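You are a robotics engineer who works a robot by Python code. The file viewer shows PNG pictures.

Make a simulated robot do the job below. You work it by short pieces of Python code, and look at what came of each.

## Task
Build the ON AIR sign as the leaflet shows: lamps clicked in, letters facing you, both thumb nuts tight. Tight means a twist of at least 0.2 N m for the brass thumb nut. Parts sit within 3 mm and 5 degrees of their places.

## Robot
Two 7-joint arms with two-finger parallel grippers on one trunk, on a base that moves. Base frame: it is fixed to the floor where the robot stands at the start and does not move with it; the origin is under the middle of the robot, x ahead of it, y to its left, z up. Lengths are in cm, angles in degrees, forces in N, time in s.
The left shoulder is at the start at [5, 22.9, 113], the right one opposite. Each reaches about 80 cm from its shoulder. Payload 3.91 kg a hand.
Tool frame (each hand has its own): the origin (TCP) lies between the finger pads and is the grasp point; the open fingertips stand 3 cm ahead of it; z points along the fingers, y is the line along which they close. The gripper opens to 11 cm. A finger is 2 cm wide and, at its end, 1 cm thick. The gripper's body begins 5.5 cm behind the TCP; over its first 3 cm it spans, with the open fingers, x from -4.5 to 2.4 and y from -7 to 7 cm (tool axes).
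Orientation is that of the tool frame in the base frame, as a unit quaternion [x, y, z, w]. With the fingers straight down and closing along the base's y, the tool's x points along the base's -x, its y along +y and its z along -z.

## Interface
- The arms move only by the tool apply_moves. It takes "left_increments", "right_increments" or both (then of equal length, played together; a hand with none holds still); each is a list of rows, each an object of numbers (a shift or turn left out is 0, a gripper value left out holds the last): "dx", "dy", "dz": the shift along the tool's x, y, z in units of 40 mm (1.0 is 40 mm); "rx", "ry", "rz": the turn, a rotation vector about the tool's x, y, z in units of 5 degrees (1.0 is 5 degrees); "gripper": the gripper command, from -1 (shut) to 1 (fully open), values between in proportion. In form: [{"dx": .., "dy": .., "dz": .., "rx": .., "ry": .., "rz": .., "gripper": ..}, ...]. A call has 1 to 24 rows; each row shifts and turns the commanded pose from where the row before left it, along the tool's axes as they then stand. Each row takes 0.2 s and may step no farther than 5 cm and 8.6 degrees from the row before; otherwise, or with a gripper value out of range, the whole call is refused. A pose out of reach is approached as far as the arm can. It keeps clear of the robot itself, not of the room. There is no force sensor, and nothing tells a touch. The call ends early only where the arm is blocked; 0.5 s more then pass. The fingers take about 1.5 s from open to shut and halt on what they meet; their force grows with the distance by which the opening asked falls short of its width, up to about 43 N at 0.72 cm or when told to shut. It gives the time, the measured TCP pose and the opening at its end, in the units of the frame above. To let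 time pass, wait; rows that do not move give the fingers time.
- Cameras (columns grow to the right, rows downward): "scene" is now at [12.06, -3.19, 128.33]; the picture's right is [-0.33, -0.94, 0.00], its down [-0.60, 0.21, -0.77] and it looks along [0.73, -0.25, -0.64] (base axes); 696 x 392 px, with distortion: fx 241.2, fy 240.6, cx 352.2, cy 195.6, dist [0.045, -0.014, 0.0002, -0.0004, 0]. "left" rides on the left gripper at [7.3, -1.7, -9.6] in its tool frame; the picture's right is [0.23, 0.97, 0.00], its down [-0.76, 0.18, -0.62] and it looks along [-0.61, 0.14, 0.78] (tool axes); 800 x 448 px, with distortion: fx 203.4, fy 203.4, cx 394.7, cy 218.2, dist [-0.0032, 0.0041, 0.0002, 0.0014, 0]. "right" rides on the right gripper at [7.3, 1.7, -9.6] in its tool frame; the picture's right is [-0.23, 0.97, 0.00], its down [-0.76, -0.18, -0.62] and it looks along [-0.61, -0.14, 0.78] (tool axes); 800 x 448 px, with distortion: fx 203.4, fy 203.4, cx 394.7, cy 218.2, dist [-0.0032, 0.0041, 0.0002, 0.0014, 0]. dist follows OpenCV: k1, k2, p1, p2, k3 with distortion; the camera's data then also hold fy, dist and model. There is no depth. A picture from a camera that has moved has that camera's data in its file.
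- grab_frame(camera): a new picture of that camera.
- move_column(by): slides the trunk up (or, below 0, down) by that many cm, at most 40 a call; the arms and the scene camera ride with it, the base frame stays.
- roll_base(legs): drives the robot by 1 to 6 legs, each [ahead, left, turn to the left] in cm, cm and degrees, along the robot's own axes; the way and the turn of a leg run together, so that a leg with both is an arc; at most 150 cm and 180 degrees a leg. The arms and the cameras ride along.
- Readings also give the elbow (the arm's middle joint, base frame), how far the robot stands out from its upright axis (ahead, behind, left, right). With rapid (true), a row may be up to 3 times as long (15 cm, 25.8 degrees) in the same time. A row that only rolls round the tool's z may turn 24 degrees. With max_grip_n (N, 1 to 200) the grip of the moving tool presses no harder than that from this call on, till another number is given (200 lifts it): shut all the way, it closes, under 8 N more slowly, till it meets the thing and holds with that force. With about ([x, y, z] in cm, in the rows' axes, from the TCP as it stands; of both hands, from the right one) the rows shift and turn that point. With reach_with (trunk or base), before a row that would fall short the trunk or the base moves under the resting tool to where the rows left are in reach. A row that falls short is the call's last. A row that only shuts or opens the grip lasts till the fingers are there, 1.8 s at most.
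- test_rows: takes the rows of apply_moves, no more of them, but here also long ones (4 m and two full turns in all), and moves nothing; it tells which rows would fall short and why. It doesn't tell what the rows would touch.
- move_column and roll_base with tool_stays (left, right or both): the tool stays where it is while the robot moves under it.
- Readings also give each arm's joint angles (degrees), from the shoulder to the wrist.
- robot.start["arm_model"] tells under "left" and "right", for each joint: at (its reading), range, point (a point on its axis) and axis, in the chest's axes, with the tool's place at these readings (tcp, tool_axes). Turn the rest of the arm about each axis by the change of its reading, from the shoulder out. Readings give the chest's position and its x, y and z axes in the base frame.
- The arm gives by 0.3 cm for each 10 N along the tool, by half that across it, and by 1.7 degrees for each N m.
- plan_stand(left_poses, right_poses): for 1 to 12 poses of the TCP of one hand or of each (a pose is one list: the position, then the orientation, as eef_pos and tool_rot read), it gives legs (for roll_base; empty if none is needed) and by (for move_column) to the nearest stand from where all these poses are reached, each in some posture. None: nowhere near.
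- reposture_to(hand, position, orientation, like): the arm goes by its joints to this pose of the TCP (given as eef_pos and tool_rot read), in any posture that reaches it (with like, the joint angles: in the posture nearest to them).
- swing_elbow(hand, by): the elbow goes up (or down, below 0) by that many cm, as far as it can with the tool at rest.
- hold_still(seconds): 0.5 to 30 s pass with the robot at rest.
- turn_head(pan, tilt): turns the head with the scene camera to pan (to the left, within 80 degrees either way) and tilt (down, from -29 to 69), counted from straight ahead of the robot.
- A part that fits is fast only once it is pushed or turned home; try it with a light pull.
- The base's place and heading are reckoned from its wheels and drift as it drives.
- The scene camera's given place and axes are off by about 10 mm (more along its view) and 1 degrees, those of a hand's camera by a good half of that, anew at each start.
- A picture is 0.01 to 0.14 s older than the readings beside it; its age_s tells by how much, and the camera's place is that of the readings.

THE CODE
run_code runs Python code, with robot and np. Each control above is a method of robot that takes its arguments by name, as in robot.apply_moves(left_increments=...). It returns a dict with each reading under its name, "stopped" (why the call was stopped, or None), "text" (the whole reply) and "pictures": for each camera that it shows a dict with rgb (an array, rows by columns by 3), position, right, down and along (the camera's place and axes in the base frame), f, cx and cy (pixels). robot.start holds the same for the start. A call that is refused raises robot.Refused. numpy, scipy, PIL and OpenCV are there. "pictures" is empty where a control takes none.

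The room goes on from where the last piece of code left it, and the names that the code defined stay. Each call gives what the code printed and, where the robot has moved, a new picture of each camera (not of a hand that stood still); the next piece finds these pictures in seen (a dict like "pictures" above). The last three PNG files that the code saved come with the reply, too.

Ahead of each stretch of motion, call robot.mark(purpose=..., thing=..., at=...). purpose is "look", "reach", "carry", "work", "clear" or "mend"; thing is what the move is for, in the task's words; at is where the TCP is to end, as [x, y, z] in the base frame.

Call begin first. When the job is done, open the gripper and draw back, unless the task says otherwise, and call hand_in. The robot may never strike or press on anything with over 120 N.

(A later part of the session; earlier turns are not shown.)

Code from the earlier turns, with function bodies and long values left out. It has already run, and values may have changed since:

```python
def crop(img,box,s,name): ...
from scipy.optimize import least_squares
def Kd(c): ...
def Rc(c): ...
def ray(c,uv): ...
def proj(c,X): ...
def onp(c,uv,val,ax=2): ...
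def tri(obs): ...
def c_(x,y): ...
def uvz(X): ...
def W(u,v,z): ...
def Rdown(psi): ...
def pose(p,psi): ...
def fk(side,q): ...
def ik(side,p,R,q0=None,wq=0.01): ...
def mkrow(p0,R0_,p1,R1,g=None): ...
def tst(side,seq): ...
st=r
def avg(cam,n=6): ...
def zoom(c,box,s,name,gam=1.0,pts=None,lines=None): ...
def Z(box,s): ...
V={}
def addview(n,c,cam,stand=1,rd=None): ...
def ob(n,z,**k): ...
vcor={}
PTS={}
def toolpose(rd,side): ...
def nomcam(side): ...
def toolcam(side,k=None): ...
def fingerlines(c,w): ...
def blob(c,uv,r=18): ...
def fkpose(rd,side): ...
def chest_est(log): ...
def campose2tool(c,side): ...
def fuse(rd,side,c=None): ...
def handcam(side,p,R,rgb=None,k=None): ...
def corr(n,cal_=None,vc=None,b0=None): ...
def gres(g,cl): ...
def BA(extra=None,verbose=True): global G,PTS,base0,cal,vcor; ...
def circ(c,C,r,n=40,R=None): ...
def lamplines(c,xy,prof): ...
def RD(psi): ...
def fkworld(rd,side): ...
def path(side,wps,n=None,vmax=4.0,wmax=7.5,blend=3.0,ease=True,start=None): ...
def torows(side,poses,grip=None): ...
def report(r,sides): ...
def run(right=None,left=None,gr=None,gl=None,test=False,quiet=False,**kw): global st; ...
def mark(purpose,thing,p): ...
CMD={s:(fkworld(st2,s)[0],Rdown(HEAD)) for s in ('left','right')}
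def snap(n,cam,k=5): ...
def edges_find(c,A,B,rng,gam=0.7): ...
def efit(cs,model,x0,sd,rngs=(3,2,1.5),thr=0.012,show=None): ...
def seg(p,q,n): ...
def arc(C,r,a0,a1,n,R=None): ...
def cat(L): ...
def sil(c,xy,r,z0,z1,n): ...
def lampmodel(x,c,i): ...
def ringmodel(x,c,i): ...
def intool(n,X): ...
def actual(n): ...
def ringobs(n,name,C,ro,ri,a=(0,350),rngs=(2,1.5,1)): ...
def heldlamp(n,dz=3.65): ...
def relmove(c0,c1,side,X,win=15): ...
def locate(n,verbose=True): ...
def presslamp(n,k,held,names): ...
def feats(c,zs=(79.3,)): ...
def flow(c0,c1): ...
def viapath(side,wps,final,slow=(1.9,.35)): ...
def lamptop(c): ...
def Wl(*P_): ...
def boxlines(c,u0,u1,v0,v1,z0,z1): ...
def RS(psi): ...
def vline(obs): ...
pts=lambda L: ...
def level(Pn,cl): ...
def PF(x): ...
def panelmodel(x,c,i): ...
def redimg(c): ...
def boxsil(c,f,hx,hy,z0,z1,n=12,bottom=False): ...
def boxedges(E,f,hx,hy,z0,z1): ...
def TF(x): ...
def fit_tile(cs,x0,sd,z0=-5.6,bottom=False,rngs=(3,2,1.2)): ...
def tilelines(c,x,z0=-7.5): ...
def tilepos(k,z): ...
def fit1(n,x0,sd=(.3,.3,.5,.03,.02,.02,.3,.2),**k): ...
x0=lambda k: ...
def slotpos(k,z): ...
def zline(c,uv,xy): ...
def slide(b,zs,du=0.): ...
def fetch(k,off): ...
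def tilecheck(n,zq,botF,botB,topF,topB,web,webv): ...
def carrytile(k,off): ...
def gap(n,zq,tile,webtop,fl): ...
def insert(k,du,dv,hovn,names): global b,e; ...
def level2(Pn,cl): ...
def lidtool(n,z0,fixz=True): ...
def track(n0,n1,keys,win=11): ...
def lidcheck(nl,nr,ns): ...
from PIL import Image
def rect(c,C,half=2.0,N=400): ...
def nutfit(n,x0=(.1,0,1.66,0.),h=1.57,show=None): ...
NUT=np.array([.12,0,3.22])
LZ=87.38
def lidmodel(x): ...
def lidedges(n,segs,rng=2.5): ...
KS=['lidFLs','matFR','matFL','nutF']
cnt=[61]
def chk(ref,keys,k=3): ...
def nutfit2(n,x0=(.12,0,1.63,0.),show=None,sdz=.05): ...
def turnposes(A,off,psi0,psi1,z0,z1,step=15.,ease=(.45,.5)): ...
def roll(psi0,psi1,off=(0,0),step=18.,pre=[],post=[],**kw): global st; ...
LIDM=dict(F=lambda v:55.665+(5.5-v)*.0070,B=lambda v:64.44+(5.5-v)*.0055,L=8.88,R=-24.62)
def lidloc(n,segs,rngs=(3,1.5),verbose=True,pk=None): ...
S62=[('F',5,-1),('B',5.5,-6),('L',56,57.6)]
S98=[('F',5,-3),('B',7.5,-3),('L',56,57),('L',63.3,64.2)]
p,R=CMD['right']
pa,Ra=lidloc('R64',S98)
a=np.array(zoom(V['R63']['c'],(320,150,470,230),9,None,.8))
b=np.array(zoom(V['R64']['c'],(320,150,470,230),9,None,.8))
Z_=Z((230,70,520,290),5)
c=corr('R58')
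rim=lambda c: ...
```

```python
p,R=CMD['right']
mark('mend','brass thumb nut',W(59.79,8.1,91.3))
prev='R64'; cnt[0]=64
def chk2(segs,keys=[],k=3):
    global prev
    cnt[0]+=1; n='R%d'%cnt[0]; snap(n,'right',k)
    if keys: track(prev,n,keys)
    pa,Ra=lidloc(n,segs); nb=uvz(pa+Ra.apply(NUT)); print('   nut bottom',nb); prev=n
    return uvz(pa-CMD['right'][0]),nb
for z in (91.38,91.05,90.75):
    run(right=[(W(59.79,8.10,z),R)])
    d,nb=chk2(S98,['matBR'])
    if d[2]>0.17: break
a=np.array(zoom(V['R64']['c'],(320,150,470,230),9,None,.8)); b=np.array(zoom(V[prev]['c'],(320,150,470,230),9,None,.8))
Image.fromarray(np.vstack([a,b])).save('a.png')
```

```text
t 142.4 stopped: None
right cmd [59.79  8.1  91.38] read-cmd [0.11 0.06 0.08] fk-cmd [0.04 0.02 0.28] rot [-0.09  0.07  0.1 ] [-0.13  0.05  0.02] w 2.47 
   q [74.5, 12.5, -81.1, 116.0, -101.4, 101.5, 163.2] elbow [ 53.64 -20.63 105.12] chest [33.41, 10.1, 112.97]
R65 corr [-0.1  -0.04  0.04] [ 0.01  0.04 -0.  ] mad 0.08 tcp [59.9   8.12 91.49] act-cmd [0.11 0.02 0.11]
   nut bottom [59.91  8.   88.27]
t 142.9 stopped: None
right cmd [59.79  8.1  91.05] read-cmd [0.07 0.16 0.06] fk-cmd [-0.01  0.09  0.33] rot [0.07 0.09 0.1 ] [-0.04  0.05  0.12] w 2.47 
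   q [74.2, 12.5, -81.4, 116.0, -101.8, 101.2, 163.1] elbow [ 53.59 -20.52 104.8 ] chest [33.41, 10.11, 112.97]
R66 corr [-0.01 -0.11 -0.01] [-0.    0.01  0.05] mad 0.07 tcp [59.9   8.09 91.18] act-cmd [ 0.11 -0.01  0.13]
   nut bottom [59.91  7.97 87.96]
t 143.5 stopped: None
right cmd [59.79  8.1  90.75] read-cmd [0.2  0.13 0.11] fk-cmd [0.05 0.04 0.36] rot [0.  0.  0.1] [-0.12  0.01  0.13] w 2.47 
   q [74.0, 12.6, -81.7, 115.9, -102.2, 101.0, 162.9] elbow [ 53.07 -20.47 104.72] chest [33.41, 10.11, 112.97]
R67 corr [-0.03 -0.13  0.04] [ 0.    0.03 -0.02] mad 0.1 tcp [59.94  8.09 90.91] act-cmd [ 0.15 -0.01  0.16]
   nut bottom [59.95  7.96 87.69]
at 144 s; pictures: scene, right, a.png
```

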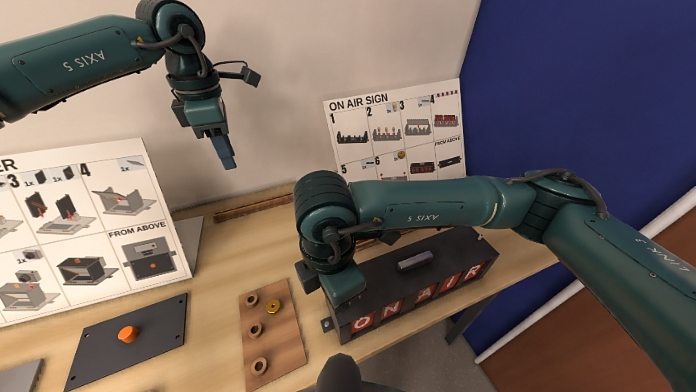

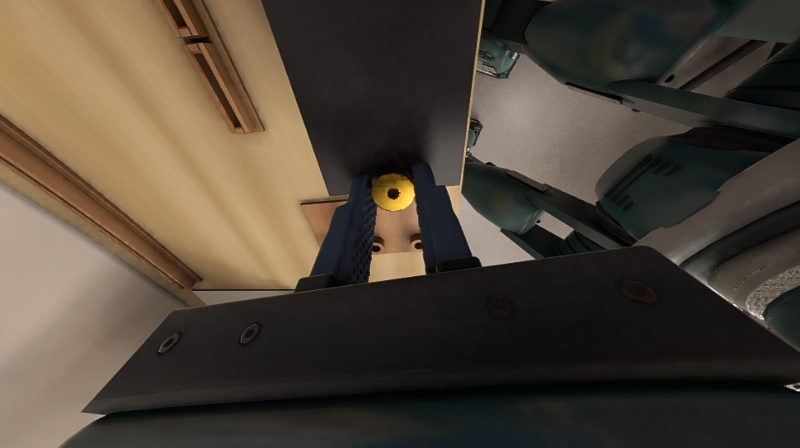

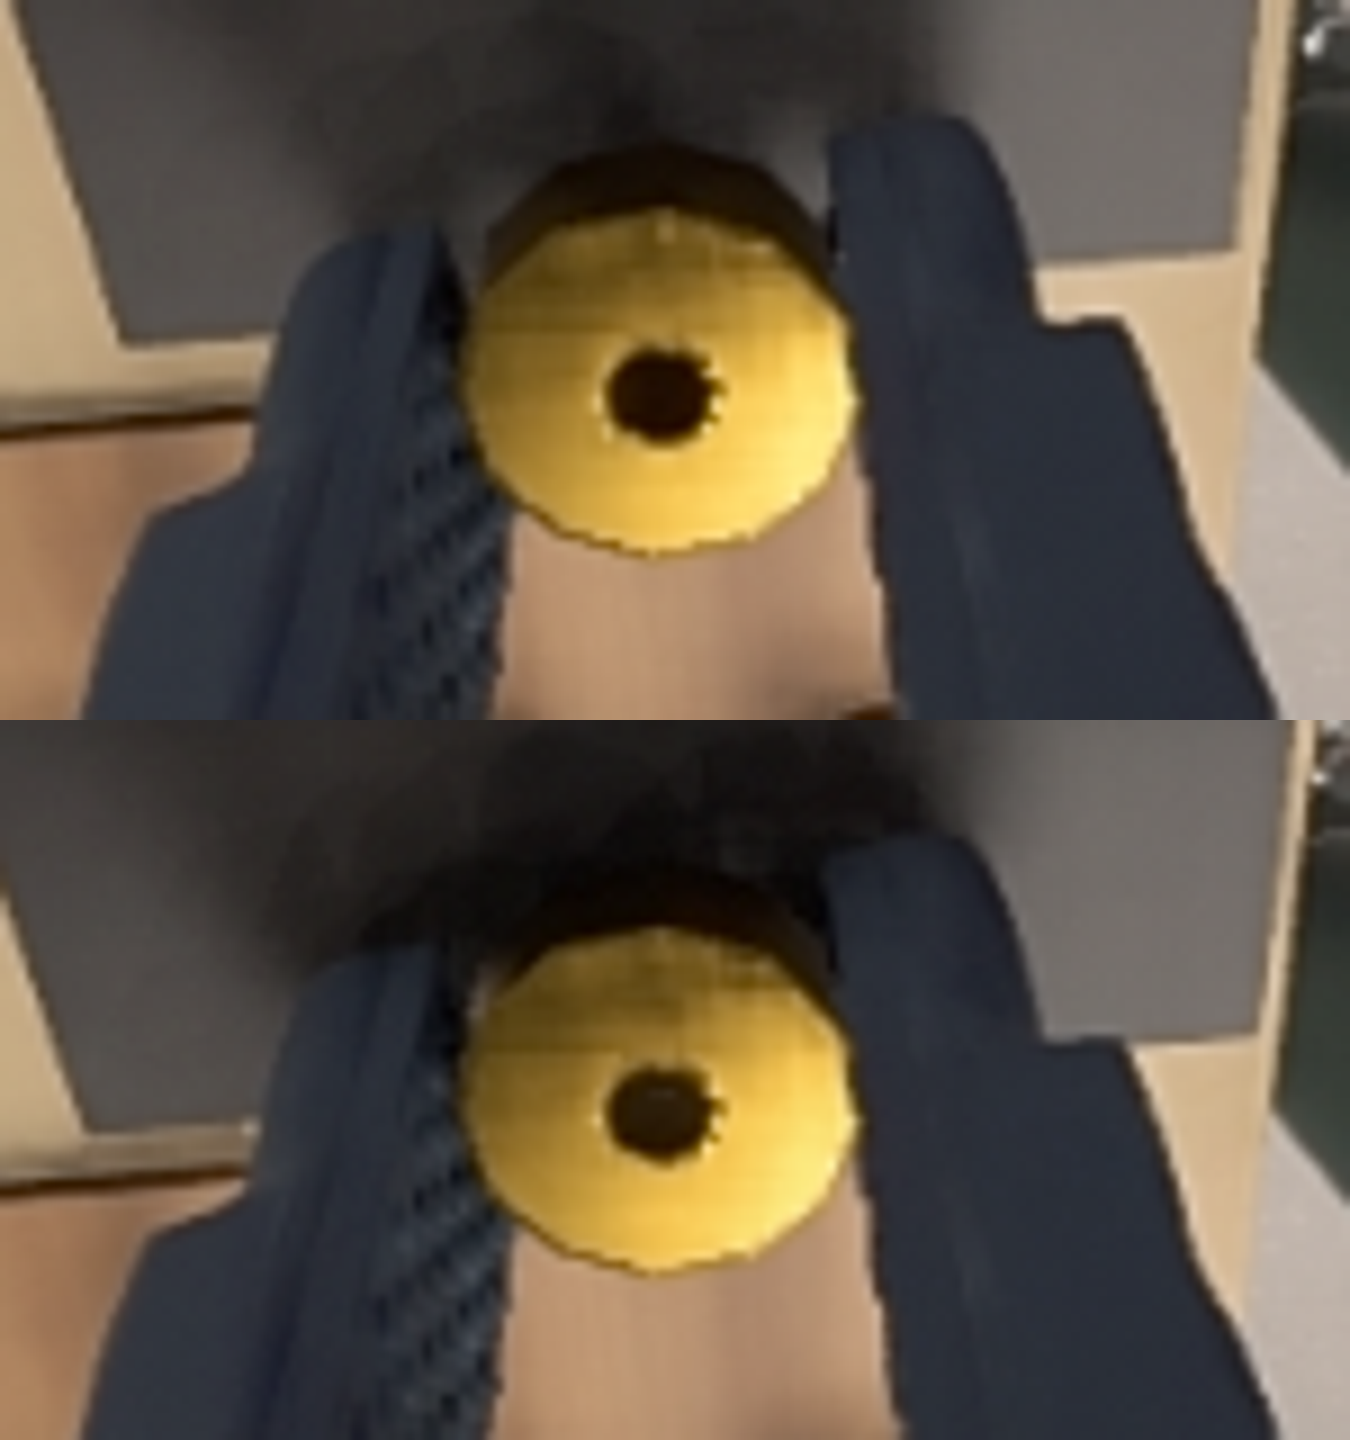

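```python
mark('carry','brass thumb nut',W(59.8,8.1,90.45))
run(right=[(W(59.80,8.11,90.45),R)])
d,nb=chk2(S98,['matBR'])
a=np.array(zoom(V['R67']['c'],(320,150,470,230),9,None,.6)); b=np.array(zoom(V[prev]['c'],(320,150,470,230),9,None,.6))
Image.fromarray(np.vstack([a,b])).save('a.png')
```

```text
t 144.0 stopped: None
right cmd [59.8   8.11 90.45] read-cmd [0.19 0.12 0.41] fk-cmd [0.08 0.05 0.61] rot [0.  0.  0.1] [-0.02  0.01  0.12] w 2.47 
   q [73.9, 12.6, -81.7, 115.8, -102.3, 100.9, 162.8] elbow [ 53.07 -20.47 104.72] chest [33.35, 10.13, 112.99]
R68 corr [-0.02 -0.13  0.04] [ 0.01  0.03 -0.01] mad 0.06 tcp [59.94  8.09 90.9 ] act-cmd [ 0.14 -0.02  0.45]
   nut bottom [59.96  7.97 87.68]
at 144 s; pictures: scene, a.png
```

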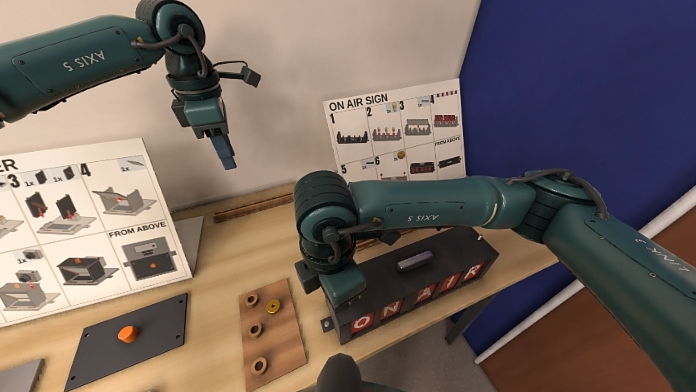

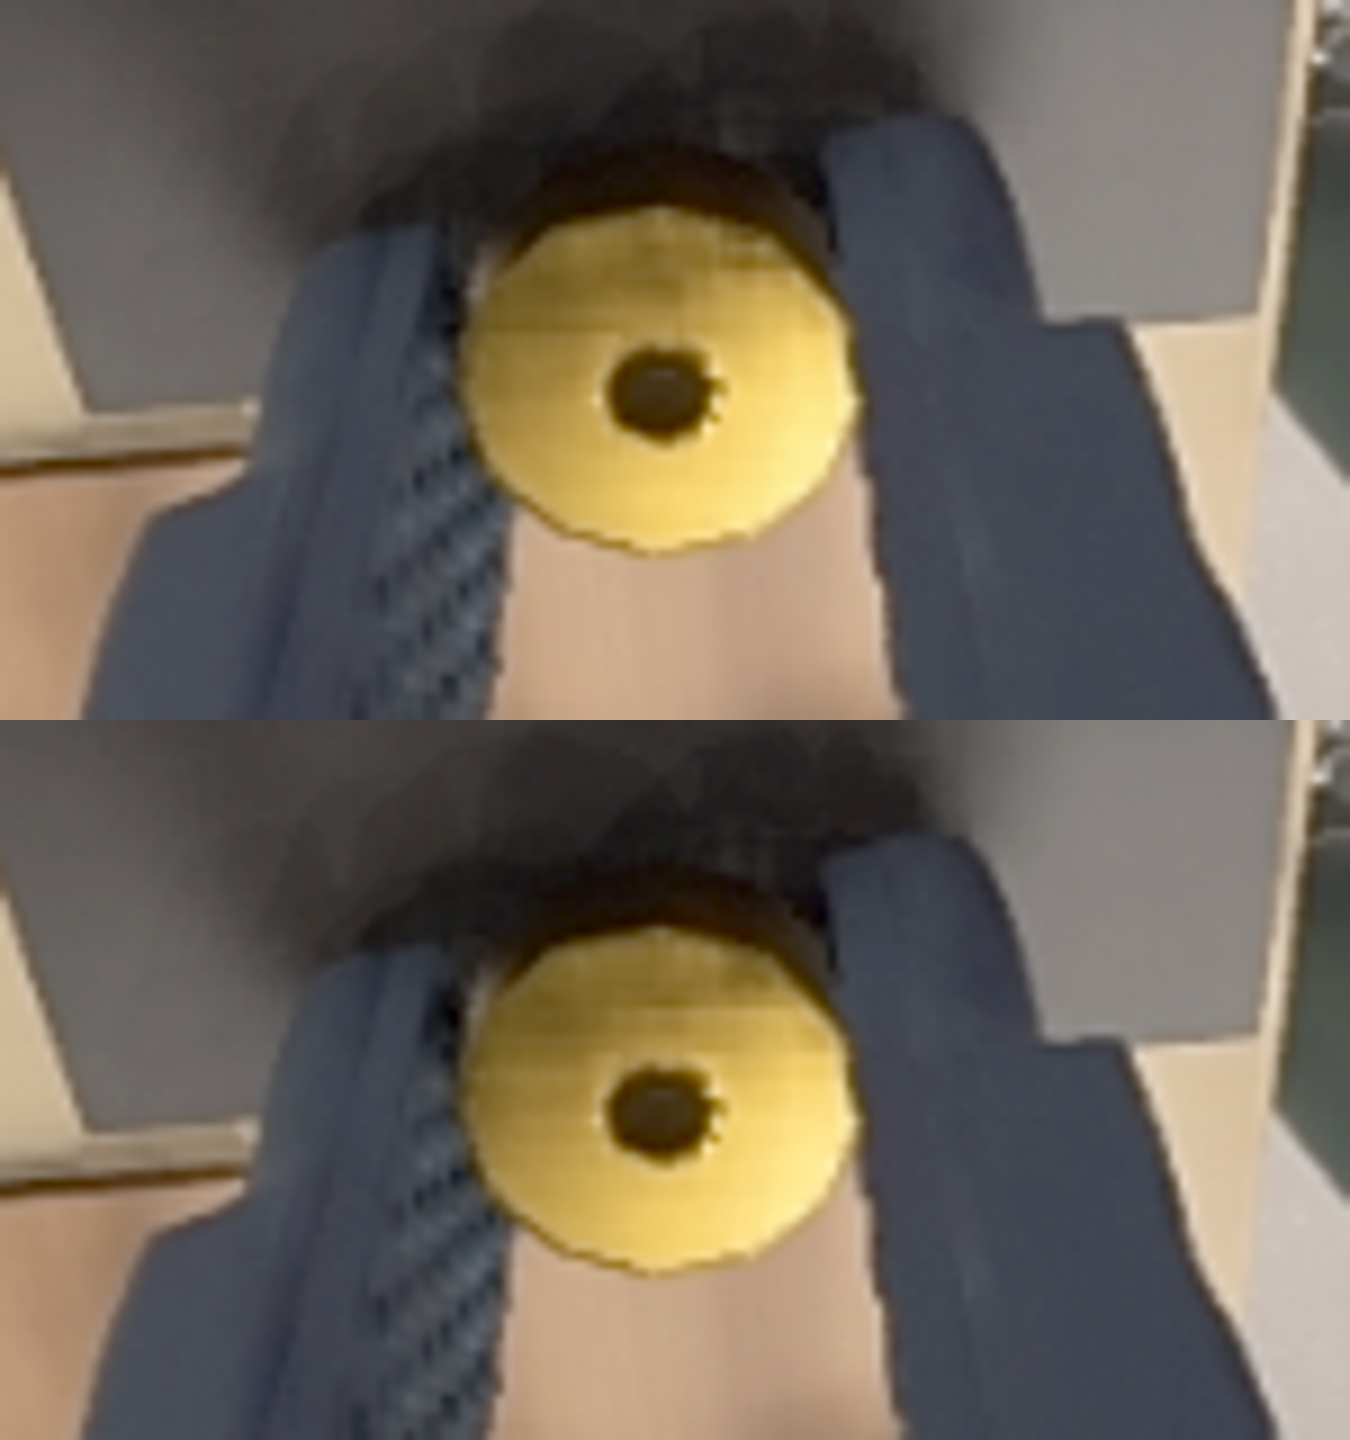

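```python
def rollposes(P,psi0,psi1,step,first=None,last=.5):
    tot=abs(psi1-psi0); s=np.sign(psi1-psi0); f=8.4 if first is None else first
    rest=tot-f; n=max(1,int(np.ceil(rest/step+(1-last)-1e-6))); w=np.ones(n); w[-1]=last
    a=np.r_[f,f+np.cumsum(w)/w.sum()*rest]
    return [(P,RD(psi0+s*x)) for x in a]
def clean(rows):
    for r in rows:
        for k in list(r):
            if k!='gripper' and abs(r[k])<1e-7: r[k]=0.
    return rows
_torows=torows
def torows(side,poses,grip=None): return clean(_torows(side,poses,grip))
def nutz(n,ax):
    x,m=nutfit(n,(0.03,0,V[n].get('nz',1.7),0.),h=.9); tc=toolcam('right'); q=proj(tc,x[:3])[0]; c=corr(n)
    r=least_squares(lambda z:(proj(c,W(ax[0],ax[1],z[0]))[0]-q),[89.2]); return round(r.x[0],3),np.round(q,2),round(x[3],1),np.round(r.fun,1),m
AX=(59.96,7.97)
print(nutz('R68',AX),nutz('R67',AX),nutz('R66',AX))
p,R=CMD['right']
C=W(59.82,7.96,90.82)
mark('work','brass thumb nut',C)
pr=(W(59.80,8.11,90.78),R)
back=rollposes(C,-262,68,23.9)
ps=[pr,pr]+back+[back[-1]]
run(right=ps,gr=[None,3.4]+[None]*len(back)+[0],max_grip_n=20)
snap('R69','right',3); track('R62','R69',KS,) ; pa,Ra=lidloc('R69',S62); print(nutz('R69',(60.0,8.0)))
print(nutfit('R69',(0.0,0,1.65,0),h=.9,show='b.png'))
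```

```text
(np.float64(89.254), array([392.64, 193.44]), np.float64(-0.3), array([0., 0.]), 0.14) (np.float64(89.252), array([392.73, 193.41]), np.float64(-0.9), array([-0.1, -0. ]), 0.12) (np.float64(89.549), array([392.55, 193.58]), np.float64(-0.2), array([-0.7, -0. ]), 0.11)
t 149.0 stopped: None
right cmd [59.82  7.96 90.82] read-cmd [ 0.08  0.11 -0.05] fk-cmd [0.05 0.02 0.18] rot [0.25 0.06 0.08] [ 0.24 -0.05  0.11] w 2.45 
   q [87.3, 13.7, -93.5, 116.1, -94.2, 87.2, -165.5] elbow [ 54.14 -21.43 111.12] chest [33.41, 10.11, 112.97]
R69 corr [-0.04 -0.05  0.05] [-0.    0.02  0.06] mad 0.03 tcp [59.93  7.94 90.78] act-cmd [ 0.11 -0.02 -0.04]
(np.float64(89.176), array([393.43, 196.83]), np.float64(-1.0), array([-0.7, -0. ]), 0.1)
(array([-0.06,  0.  ,  1.56, -0.44,  1.  ,  0.32]), 0.1)
at 149 s; pictures: scene, right, b.png
```

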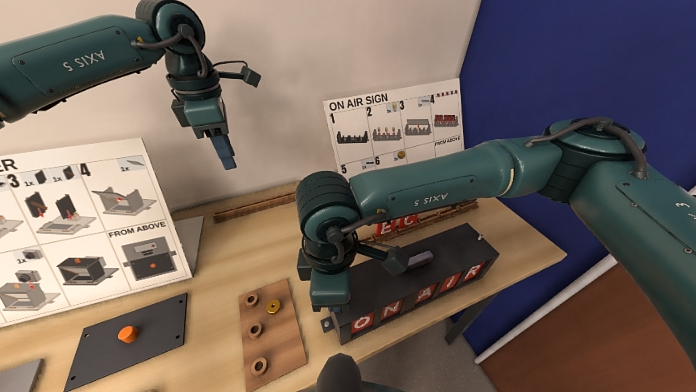

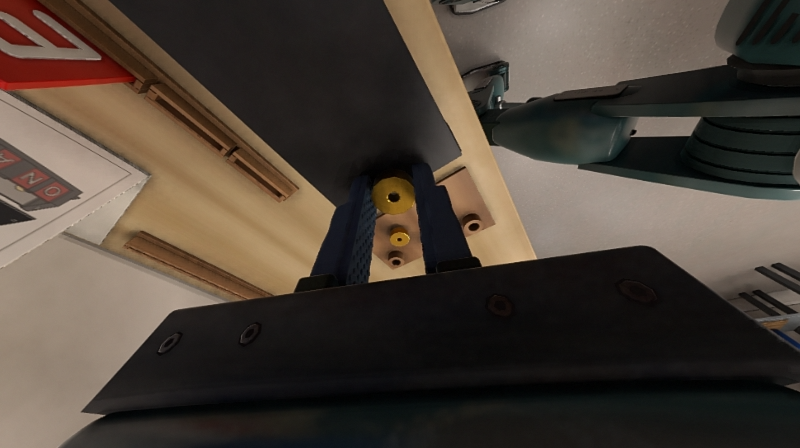

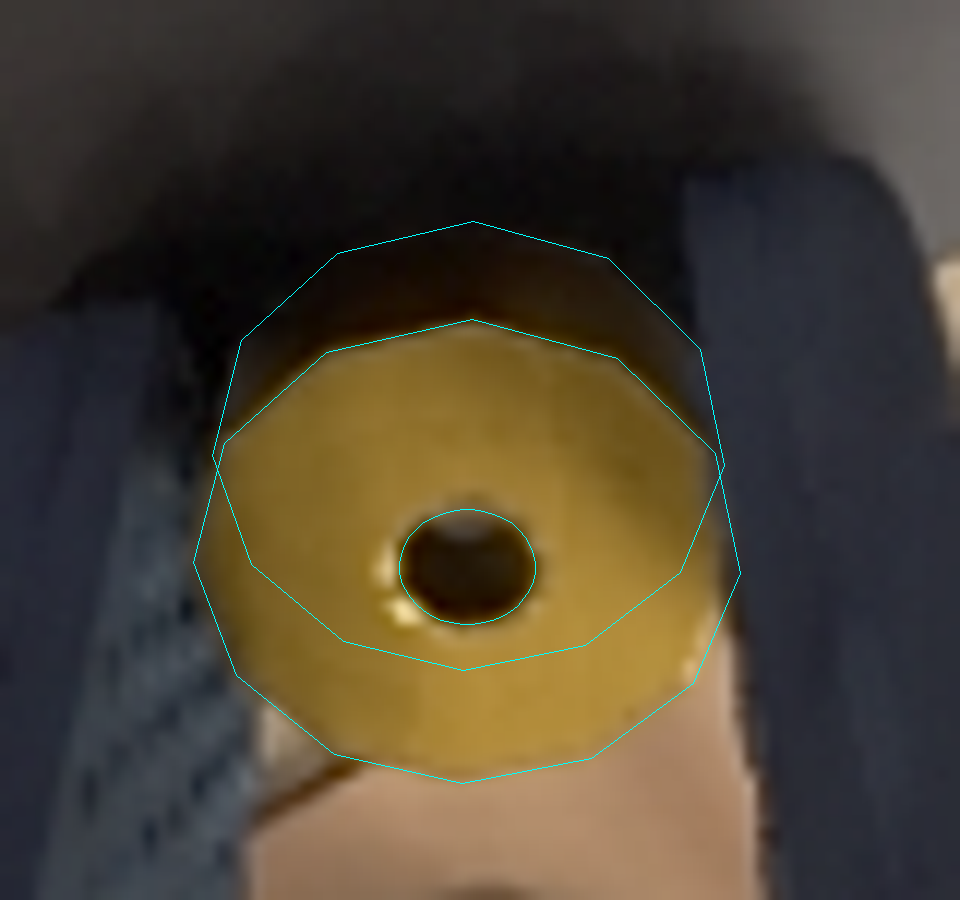

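```python
C2=W(59.84,7.98,90.6)
run(right=rollposes(C2,68,-262,18,first=5))
prev='R68'; cnt[0]=69
d,nb=chk2(S98,['matBR']); print(nutz(prev,AX))
a=np.array(zoom(V['R68']['c'],(320,150,470,230),9,None,.6)); b=np.array(zoom(V[prev]['c'],(320,150,470,230),9,None,.6))
Image.fromarray(np.vstack([a,b])).save('a.png')
```

```text
t 153.4 stopped: None
right cmd [59.84  7.98 90.6 ] read-cmd [0.12 0.07 0.12] fk-cmd [ 0.05 -0.02 -0.18] rot [ 0.    0.   -0.47] [-0.    0.06 -0.52] w 2.45 
   q [71.8, 12.9, -81.0, 115.8, -104.1, 101.8, 162.6] elbow [ 53.05 -20.46 104.02] chest [33.46, 9.98, 113.29]
R70 corr [ 0.01 -0.07 -0.05] [0.   0.04 0.02] mad 0.09 tcp [59.96  7.92 90.69] act-cmd [ 0.12 -0.06  0.09]
   nut bottom [59.98  7.8  87.47]
(np.float64(89.082), array([393.19, 196.22]), np.float64(0.5), array([0.1, 0. ]), 0.15)
at 153 s; pictures: scene, right, a.png
```

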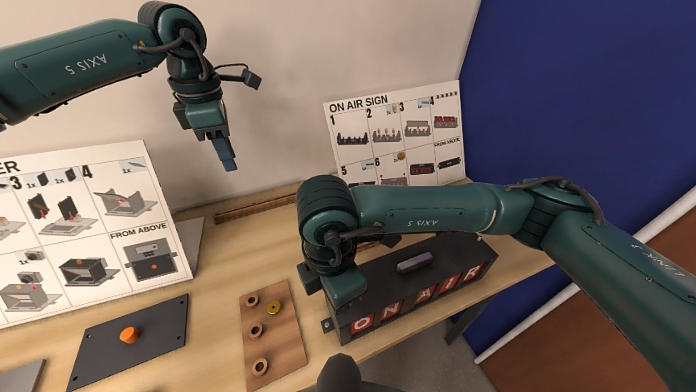

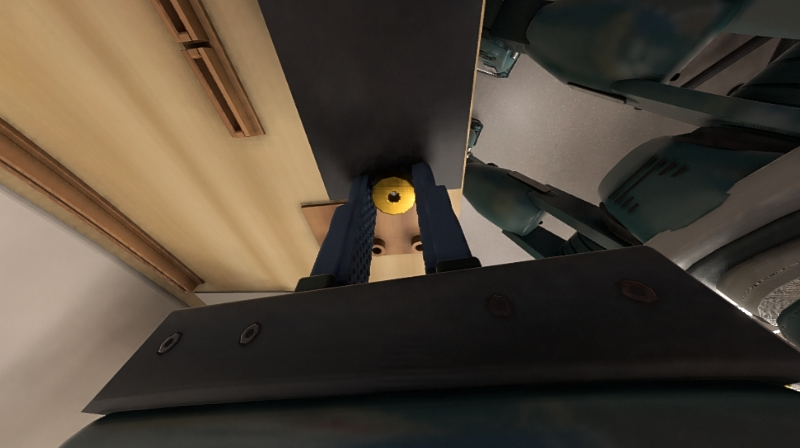

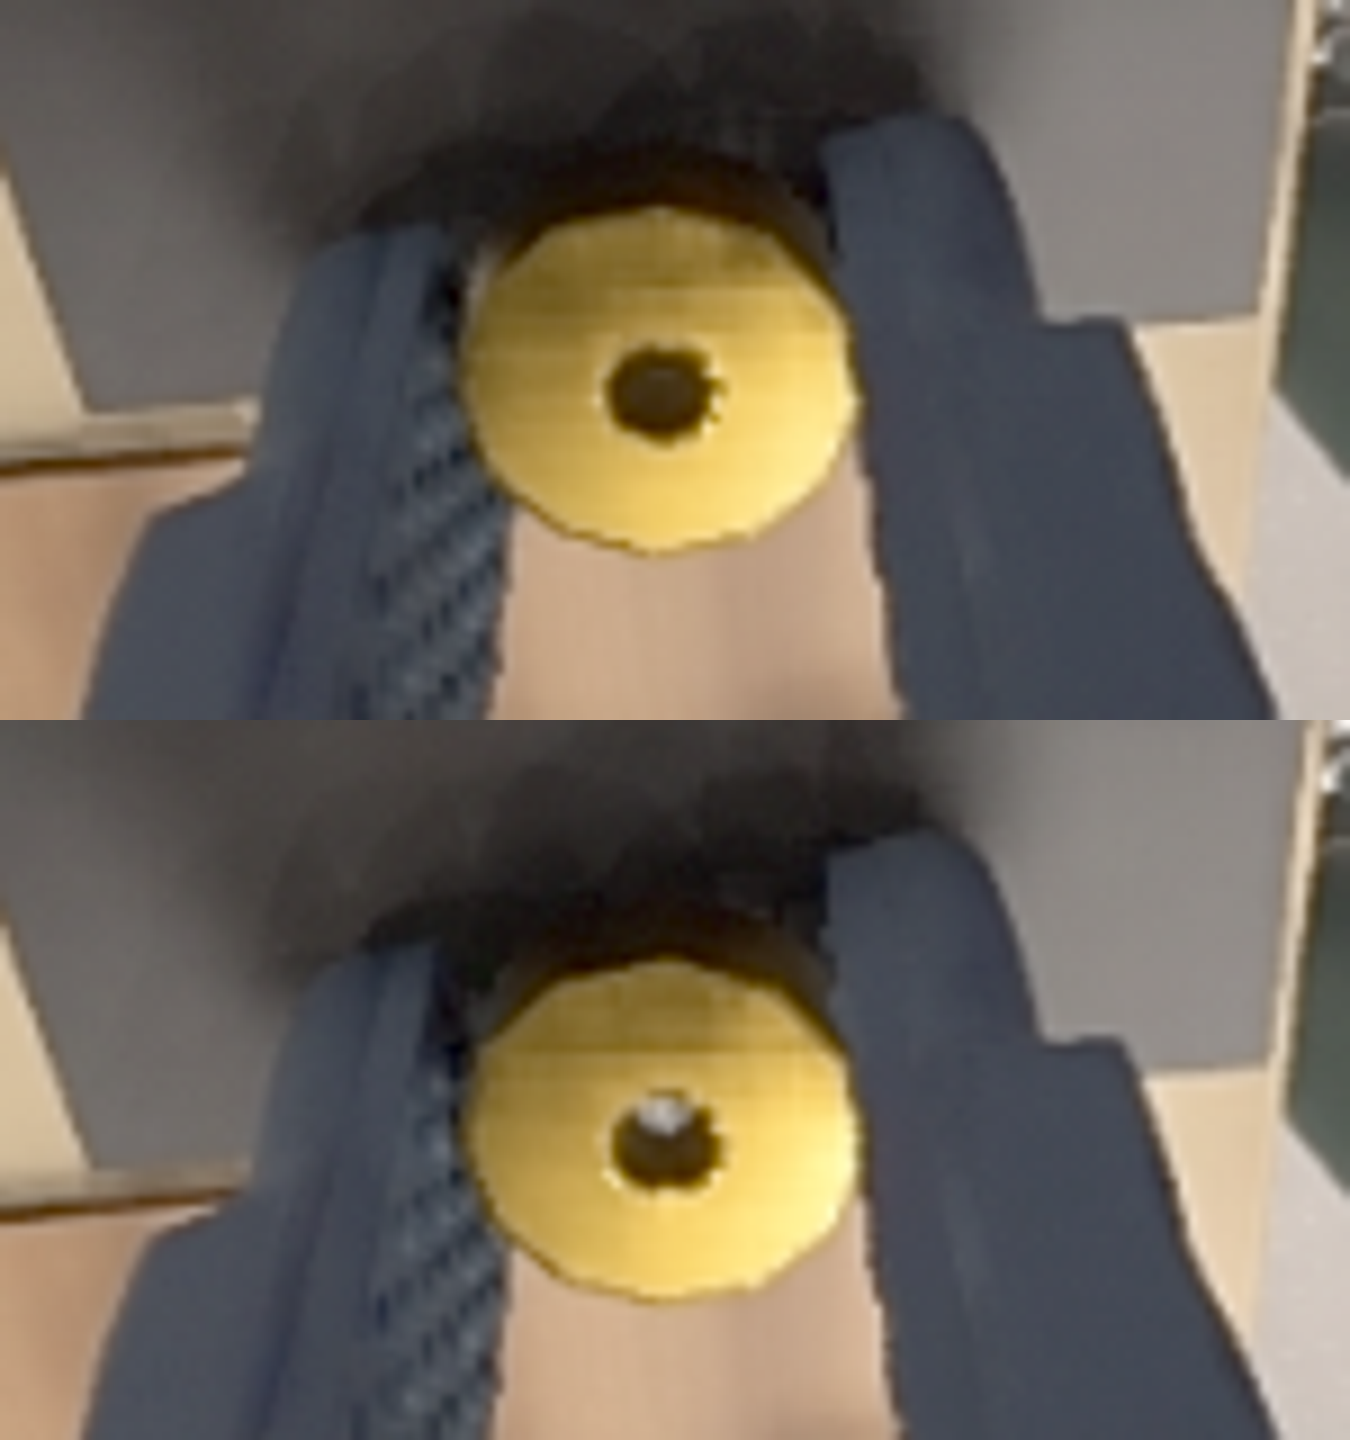

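```python
def rewind(C,psi0,psi1,op=3.4,n=20):
    p,R=CMD['right']; back=rollposes(C,psi0,psi1,23.9)
    return run(right=[(p,R)]+back+[back[-1]],gr=[op]+[None]*len(back)+[0],max_grip_n=n)
C=W(59.85,8.0,90.74)
rewind(C,-262,68)
snap('R71','right',3); track('R69','R71',KS); lidloc('R71',S62); print(nutz('R71',(60.0,8.0)))
run(right=rollposes(W(59.85,8.0,90.56),68,-262,18,first=5))
prev='R70'; cnt[0]=71
d,nb=chk2(S98,['matBR']); print(nutz(prev,AX))
a=np.array(zoom(V['R70']['c'],(320,150,470,230),9,None,.6)); b=np.array(zoom(V[prev]['c'],(320,150,470,230),9,None,.6))
Image.fromarray(np.vstack([a,b])).save('a.png')
```

```text
t 158.2 stopped: None
right cmd [59.85  8.   90.74] read-cmd [ 0.12  0.05 -0.05] fk-cmd [ 0.04  0.06 -0.21] rot [ 0.1   0.24 -0.17] [ 0.16  0.19 -0.14] w 2.45 
   q [87.2, 13.4, -94.3, 115.7, -94.4, 86.6, -165.3] elbow [ 54.23 -21.32 111.6 ] chest [33.45, 9.98, 113.29]
R71 corr [-0.03  0.    0.09] [0.   0.02 0.06] mad 0.03 tcp [59.97  8.02 90.76] act-cmd [0.12 0.02 0.02]
(np.float64(89.08), array([393.08, 194.83]), np.float64(1.3), array([-0.6, -0. ]), 0.08)
t 162.6 stopped: None
right cmd [59.85  8.   90.56] read-cmd [-0.05  0.19  0.35] fk-cmd [0.05 0.04 0.15] rot [0.16 0.03 0.02] [ 0.14  0.09 -0.04] w 2.45 
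   q [72.3, 12.8, -80.9, 115.8, -103.5, 101.7, 162.3] elbow [ 52.82 -20.75 104.2 ] chest [33.36, 10.18, 113.06]
R72 corr [ 0.07 -0.11 -0.1 ] [0.   0.04 0.04] mad 0.08 tcp [59.96  7.98 90.67] act-cmd [ 0.11 -0.02  0.11]
   nut bottom [59.97  7.87 87.45]
(np.float64(88.98), array([392.72, 194.47]), np.float64(0.6), array([0.4, 0. ]), 0.17)
at 163 s; pictures: scene, a.png
```

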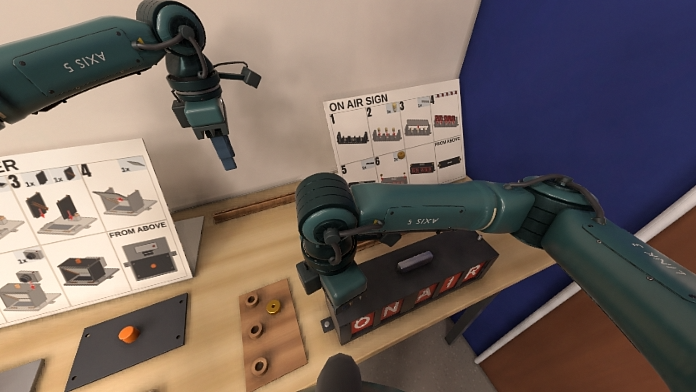

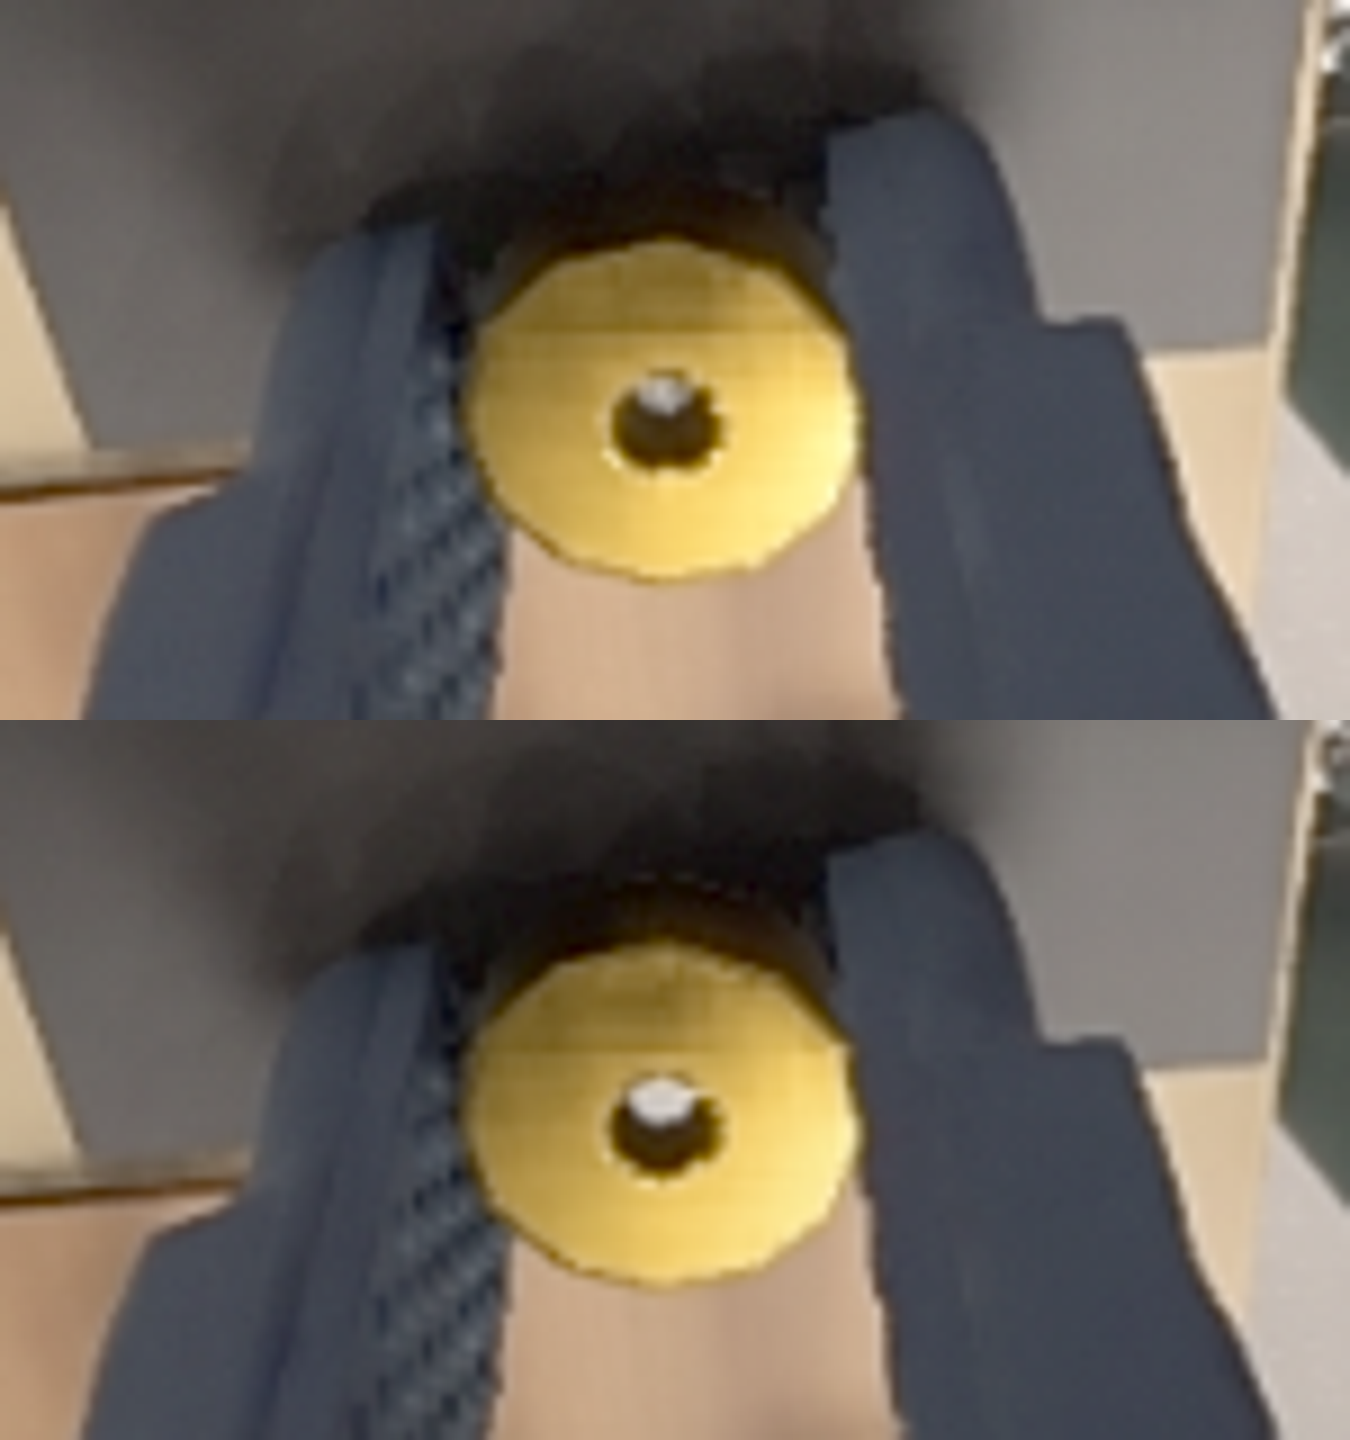

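```python
def facet(n):
    best=None
    for a in (-12,-6,0,6,12):
        x,m=nutfit(n,(0.0,0,1.75,a),h=.9)
        tc=toolcam('right'); tc['rgb']=V[n]['c']['rgb']
        best=(best or [])+[(round(((x[3]+15)%30)-15,1),m)]
    return best
def lag():
    p,R=toolpose(st,'right'); f,FR=fkworld(st,'right'); cR=CMD['right'][1]
    return round(((R*cR.inv()).as_rotvec(degrees=True)[2]+(FR*cR.inv()).as_rotvec(degrees=True)[2])/2,2)
def tighten(P,psis,tiles):
    for a,b in zip(psis[:-1],psis[1:]):
        run(right=rollposes(P,a,b,15,first=6))
        cnt[0]+=1; n='R%d'%cnt[0]; snap(n,'right',3); fa=facet(n); print(n,'psi',b,'lag',lag(),'w',st['right_width'],'facet',fa)
        tiles.append(np.array(zoom(V[n]['c'],(360,160,428,228),6,None,.6)))
        if st['stopped'] or lag()>.5 or st['right_width']>2.49 or abs(np.median([f for f,_ in fa]))>4: break
    Image.fromarray(np.hstack(tiles[-4:])).save('a.png'); return b
C=W(59.85,8.0,90.70)
rewind(C,-262,68)
tiles=[]
psi=tighten(W(59.85,8.0,90.6),[68,-37,-112,-187,-262],tiles)
```

```text
t 167.5 stopped: None
right cmd [59.85  8.   90.7 ] read-cmd [-0.06  0.14  0.23] fk-cmd [ 0.05 -0.01  0.05] rot [ 0.32 -0.03 -0.02] [ 0.31 -0.03 -0.16] w 2.47 
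   q [87.1, 13.7, -93.8, 116.0, -94.5, 86.9, -165.3] elbow [ 54.12 -21.56 111.24] chest [33.39, 10.15, 113.06]
t 169.7 stopped: None
right cmd [59.85  8.   90.6 ] read-cmd [-0.05  0.17  0.3 ] fk-cmd [0.02 0.05 0.15] rot [ 0.05  0.22 -0.25] [ 0.12  0.08 -0.13] w 2.47 
   q [83.9, 13.6, -91.0, 115.9, -96.3, 90.3, -60.5] elbow [ 53.88 -21.45 109.61] chest [33.39, 10.16, 113.06]
R73 psi -37 lag -0.19 w 2.47 facet [(np.float64(0.0), 0.07), (np.float64(-0.1), 0.08), (np.float64(-0.2), 0.08), (np.float64(0.1), 0.08), (np.float64(0.7), 0.08)]
t 171.4 stopped: None
right cmd [59.85  8.   90.6 ] read-cmd [-0.04  0.17  0.28] fk-cmd [ 0.03 -0.05  0.09] rot [ 0.32 -0.03 -0.33] [ 0.16 -0.12 -0.44] w 2.47 
   q [80.8, 13.8, -88.4, 116.1, -98.4, 93.2, 14.4] elbow [ 53.46 -21.54 108.07] chest [33.41, 10.17, 113.06]
R74 psi -112 lag -0.38 w 2.47 facet [(np.float64(-0.8), 0.1), (np.float64(0.1), 0.08), (np.float64(0.1), 0.09), (np.float64(-0.0), 0.1), (np.float64(12.7), 0.14)]
t 173.1 stopped: None
right cmd [59.85  8.   90.6 ] read-cmd [-0.03  0.16  0.26] fk-cmd [ 0.06 -0.04  0.05] rot [-0.01  0.23 -0.24] [ 0.01  0.22 -0.37] w 2.47 
   q [76.9, 13.4, -85.0, 115.7, -100.5, 97.2, 88.5] elbow [ 53.39 -21.16 106.39] chest [33.36, 10.17, 113.06]
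R75 psi -187 lag -0.3 w 2.47 facet [(np.float64(-2.1), 0.13), (np.float64(0.5), 0.11), (np.float64(0.6), 0.12), (np.float64(0.7), 0.13), (np.float64(-11.2), 0.19)]
t 175.0 stopped: None
right cmd [59.85  8.   90.6 ] read-cmd [0.05 0.12 0.14] fk-cmd [0.02 0.01 0.09] rot [ 0.16  0.03 -0.39] [ 0.27 -0.03 -0.45] w 2.47 
   q [71.8, 12.9, -80.5, 116.0, -103.9, 102.0, 162.6] elbow [ 52.72 -20.58 103.65] chest [33.39, 10.16, 113.06]
R76 psi -262 lag -0.42 w 2.47 facet [(np.float64(2.1), 0.26), (np.float64(2.4), 0.19), (np.float64(0.8), 0.2), (np.float64(1.2), 0.18), (np.float64(0.7), 0.2)]
at 175 s; pictures: scene, a.png
```

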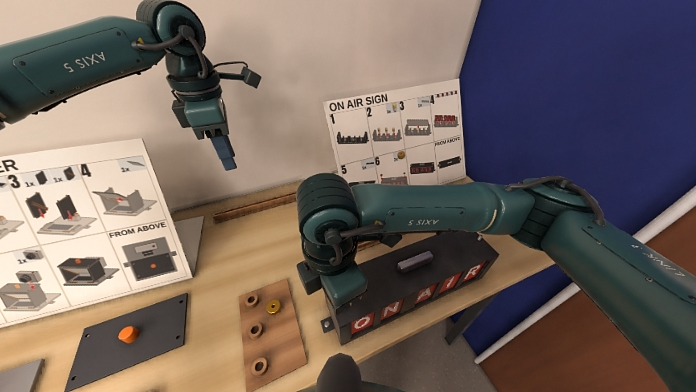

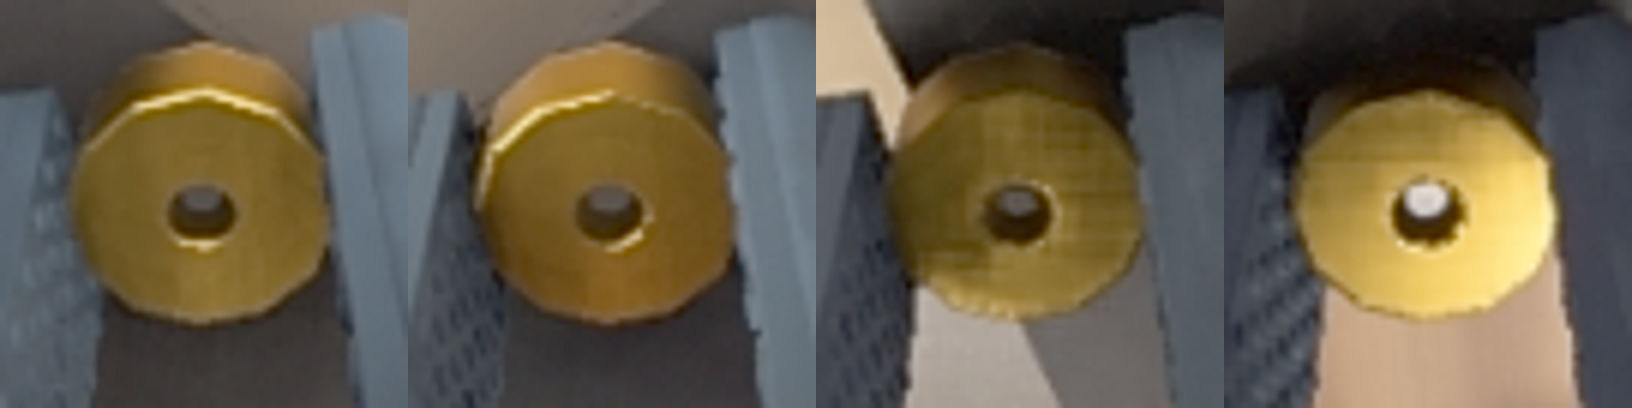

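```python
track('R72','R76',['matBR']); lidloc('R76',S98); print(nutz('R76',AX))
ts=[np.array(zoom(V[n]['c'],(376,178,410,212),11,None,.6)) for n in ('R68','R70','R72','R76')]
Image.fromarray(np.hstack(ts)).save('a.png')
snap('L17','left',6); c=corr('L17'); p=proj(c,W(60,8,88))[0]; print(p)
zoom(c,(int(p[0])-45,int(p[1])-35,int(p[0])+45,int(p[1])+35),13,'b.png',.6)
```

```text
R76 corr [ 0.01 -0.17 -0.03] [0.01 0.02 0.  ] mad 0.04 tcp [59.95  7.97 90.6 ] act-cmd [ 0.1  -0.03 -0.  ]
(np.float64(88.917), array([392.96, 194.79]), np.float64(1.3), array([0.1, 0. ]), 0.21)
[688.37  97.84]
at 175 s; pictures: a.png, b.png
```

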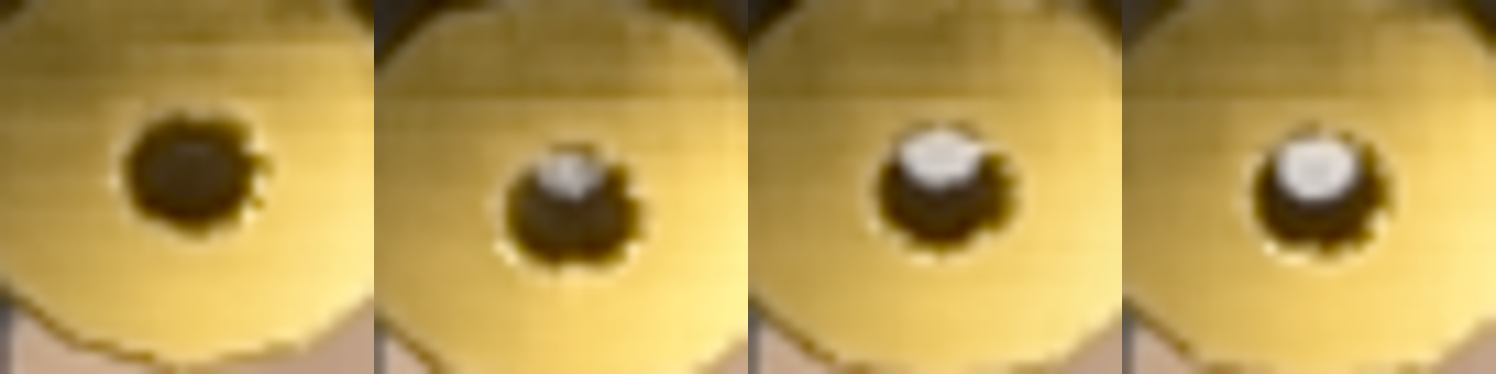

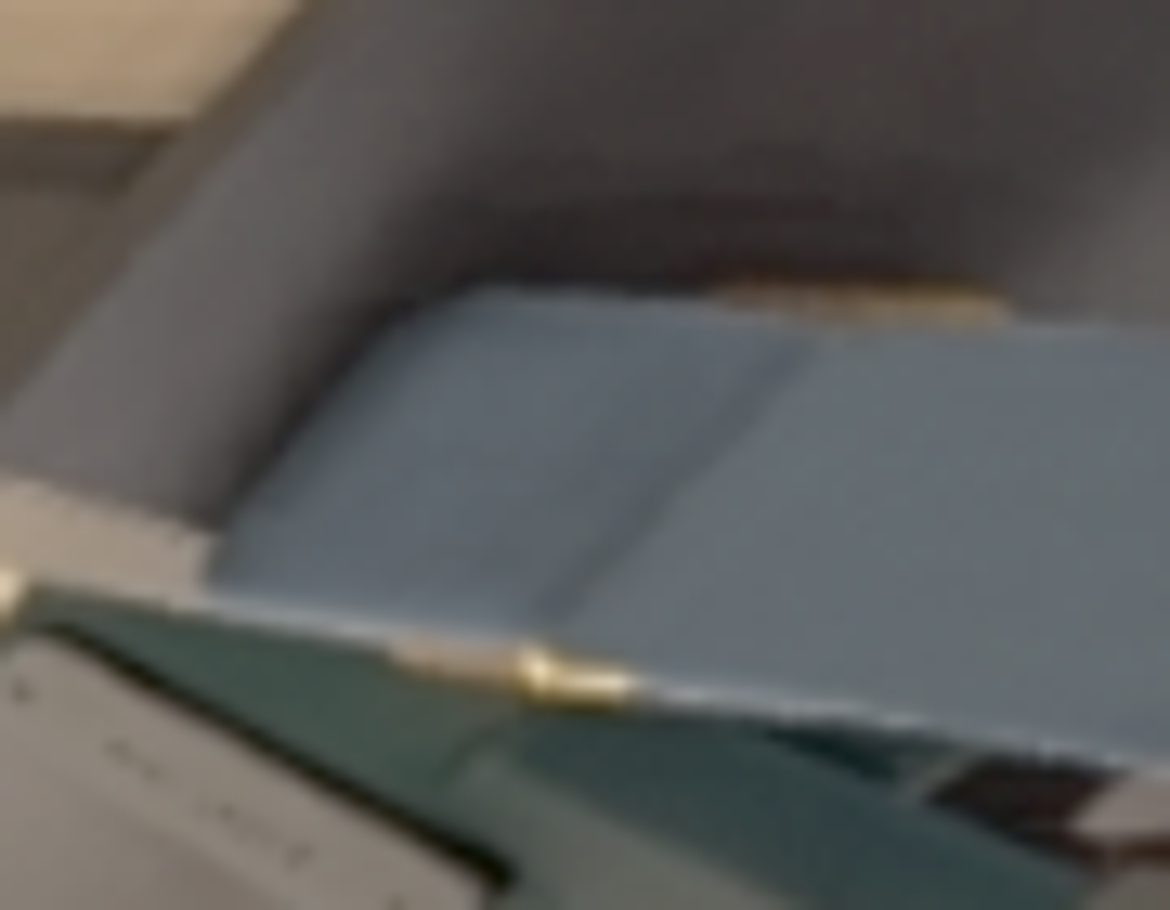

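```python
C=W(59.85,8.0,90.72)
rewind(C,-262,68)
tiles=[]
psi=tighten(W(59.85,8.0,90.62),[68,-37,-112,-187,-262],tiles)
```

```text
t 179.8 stopped: None
right cmd [59.85  8.   90.72] read-cmd [-0.03  0.18  0.05] fk-cmd [0.07 0.01 0.09] rot [ 0.34  0.14 -0.07] [ 0.23  0.13 -0.08] w 2.44 
   q [86.9, 13.6, -93.5, 115.8, -94.4, 87.3, -165.5] elbow [ 54.14 -21.34 111.43] chest [33.36, 10.17, 113.06]
t 182.0 stopped: None
right cmd [59.85  8.   90.62] read-cmd [-0.02  0.16  0.12] fk-cmd [ 0.07 -0.01  0.14] rot [0.27 0.18 0.  ] [0.14 0.15 0.04] w 2.44 
   q [83.6, 13.7, -90.7, 115.8, -96.4, 90.6, -60.9] elbow [ 53.75 -21.55 109.65] chest [33.39, 10.15, 113.06]
R77 psi -37 lag 0.02 w 2.44 facet [(np.float64(-2.8), 0.09), (np.float64(-0.8), 0.11), (np.float64(-0.6), 0.11), (np.float64(-0.4), 0.11), (np.float64(5.4), 0.11)]
t 183.8 stopped: None
right cmd [59.85  8.   90.62] read-cmd [-0.05 -0.04  0.03] fk-cmd [-0.02 -0.08  0.04] rot [ 0.16 -0.01 -0.02] [ 0.21 -0.07  0.  ] w 2.49 
   q [80.4, 13.9, -88.1, 116.2, -98.6, 93.5, 13.9] elbow [ 53.68 -21.63 107.98] chest [33.37, 10.17, 113.06]
R78 psi -112 lag -0.01 w 2.49 facet [(np.float64(-10.5), 0.11), (np.float64(-10.4), 0.12), (np.float64(-10.1), 0.12), (np.float64(3.9), 0.21), (np.float64(-10.1), 0.18)]
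at 184 s; pictures: scene, right, a.png
```

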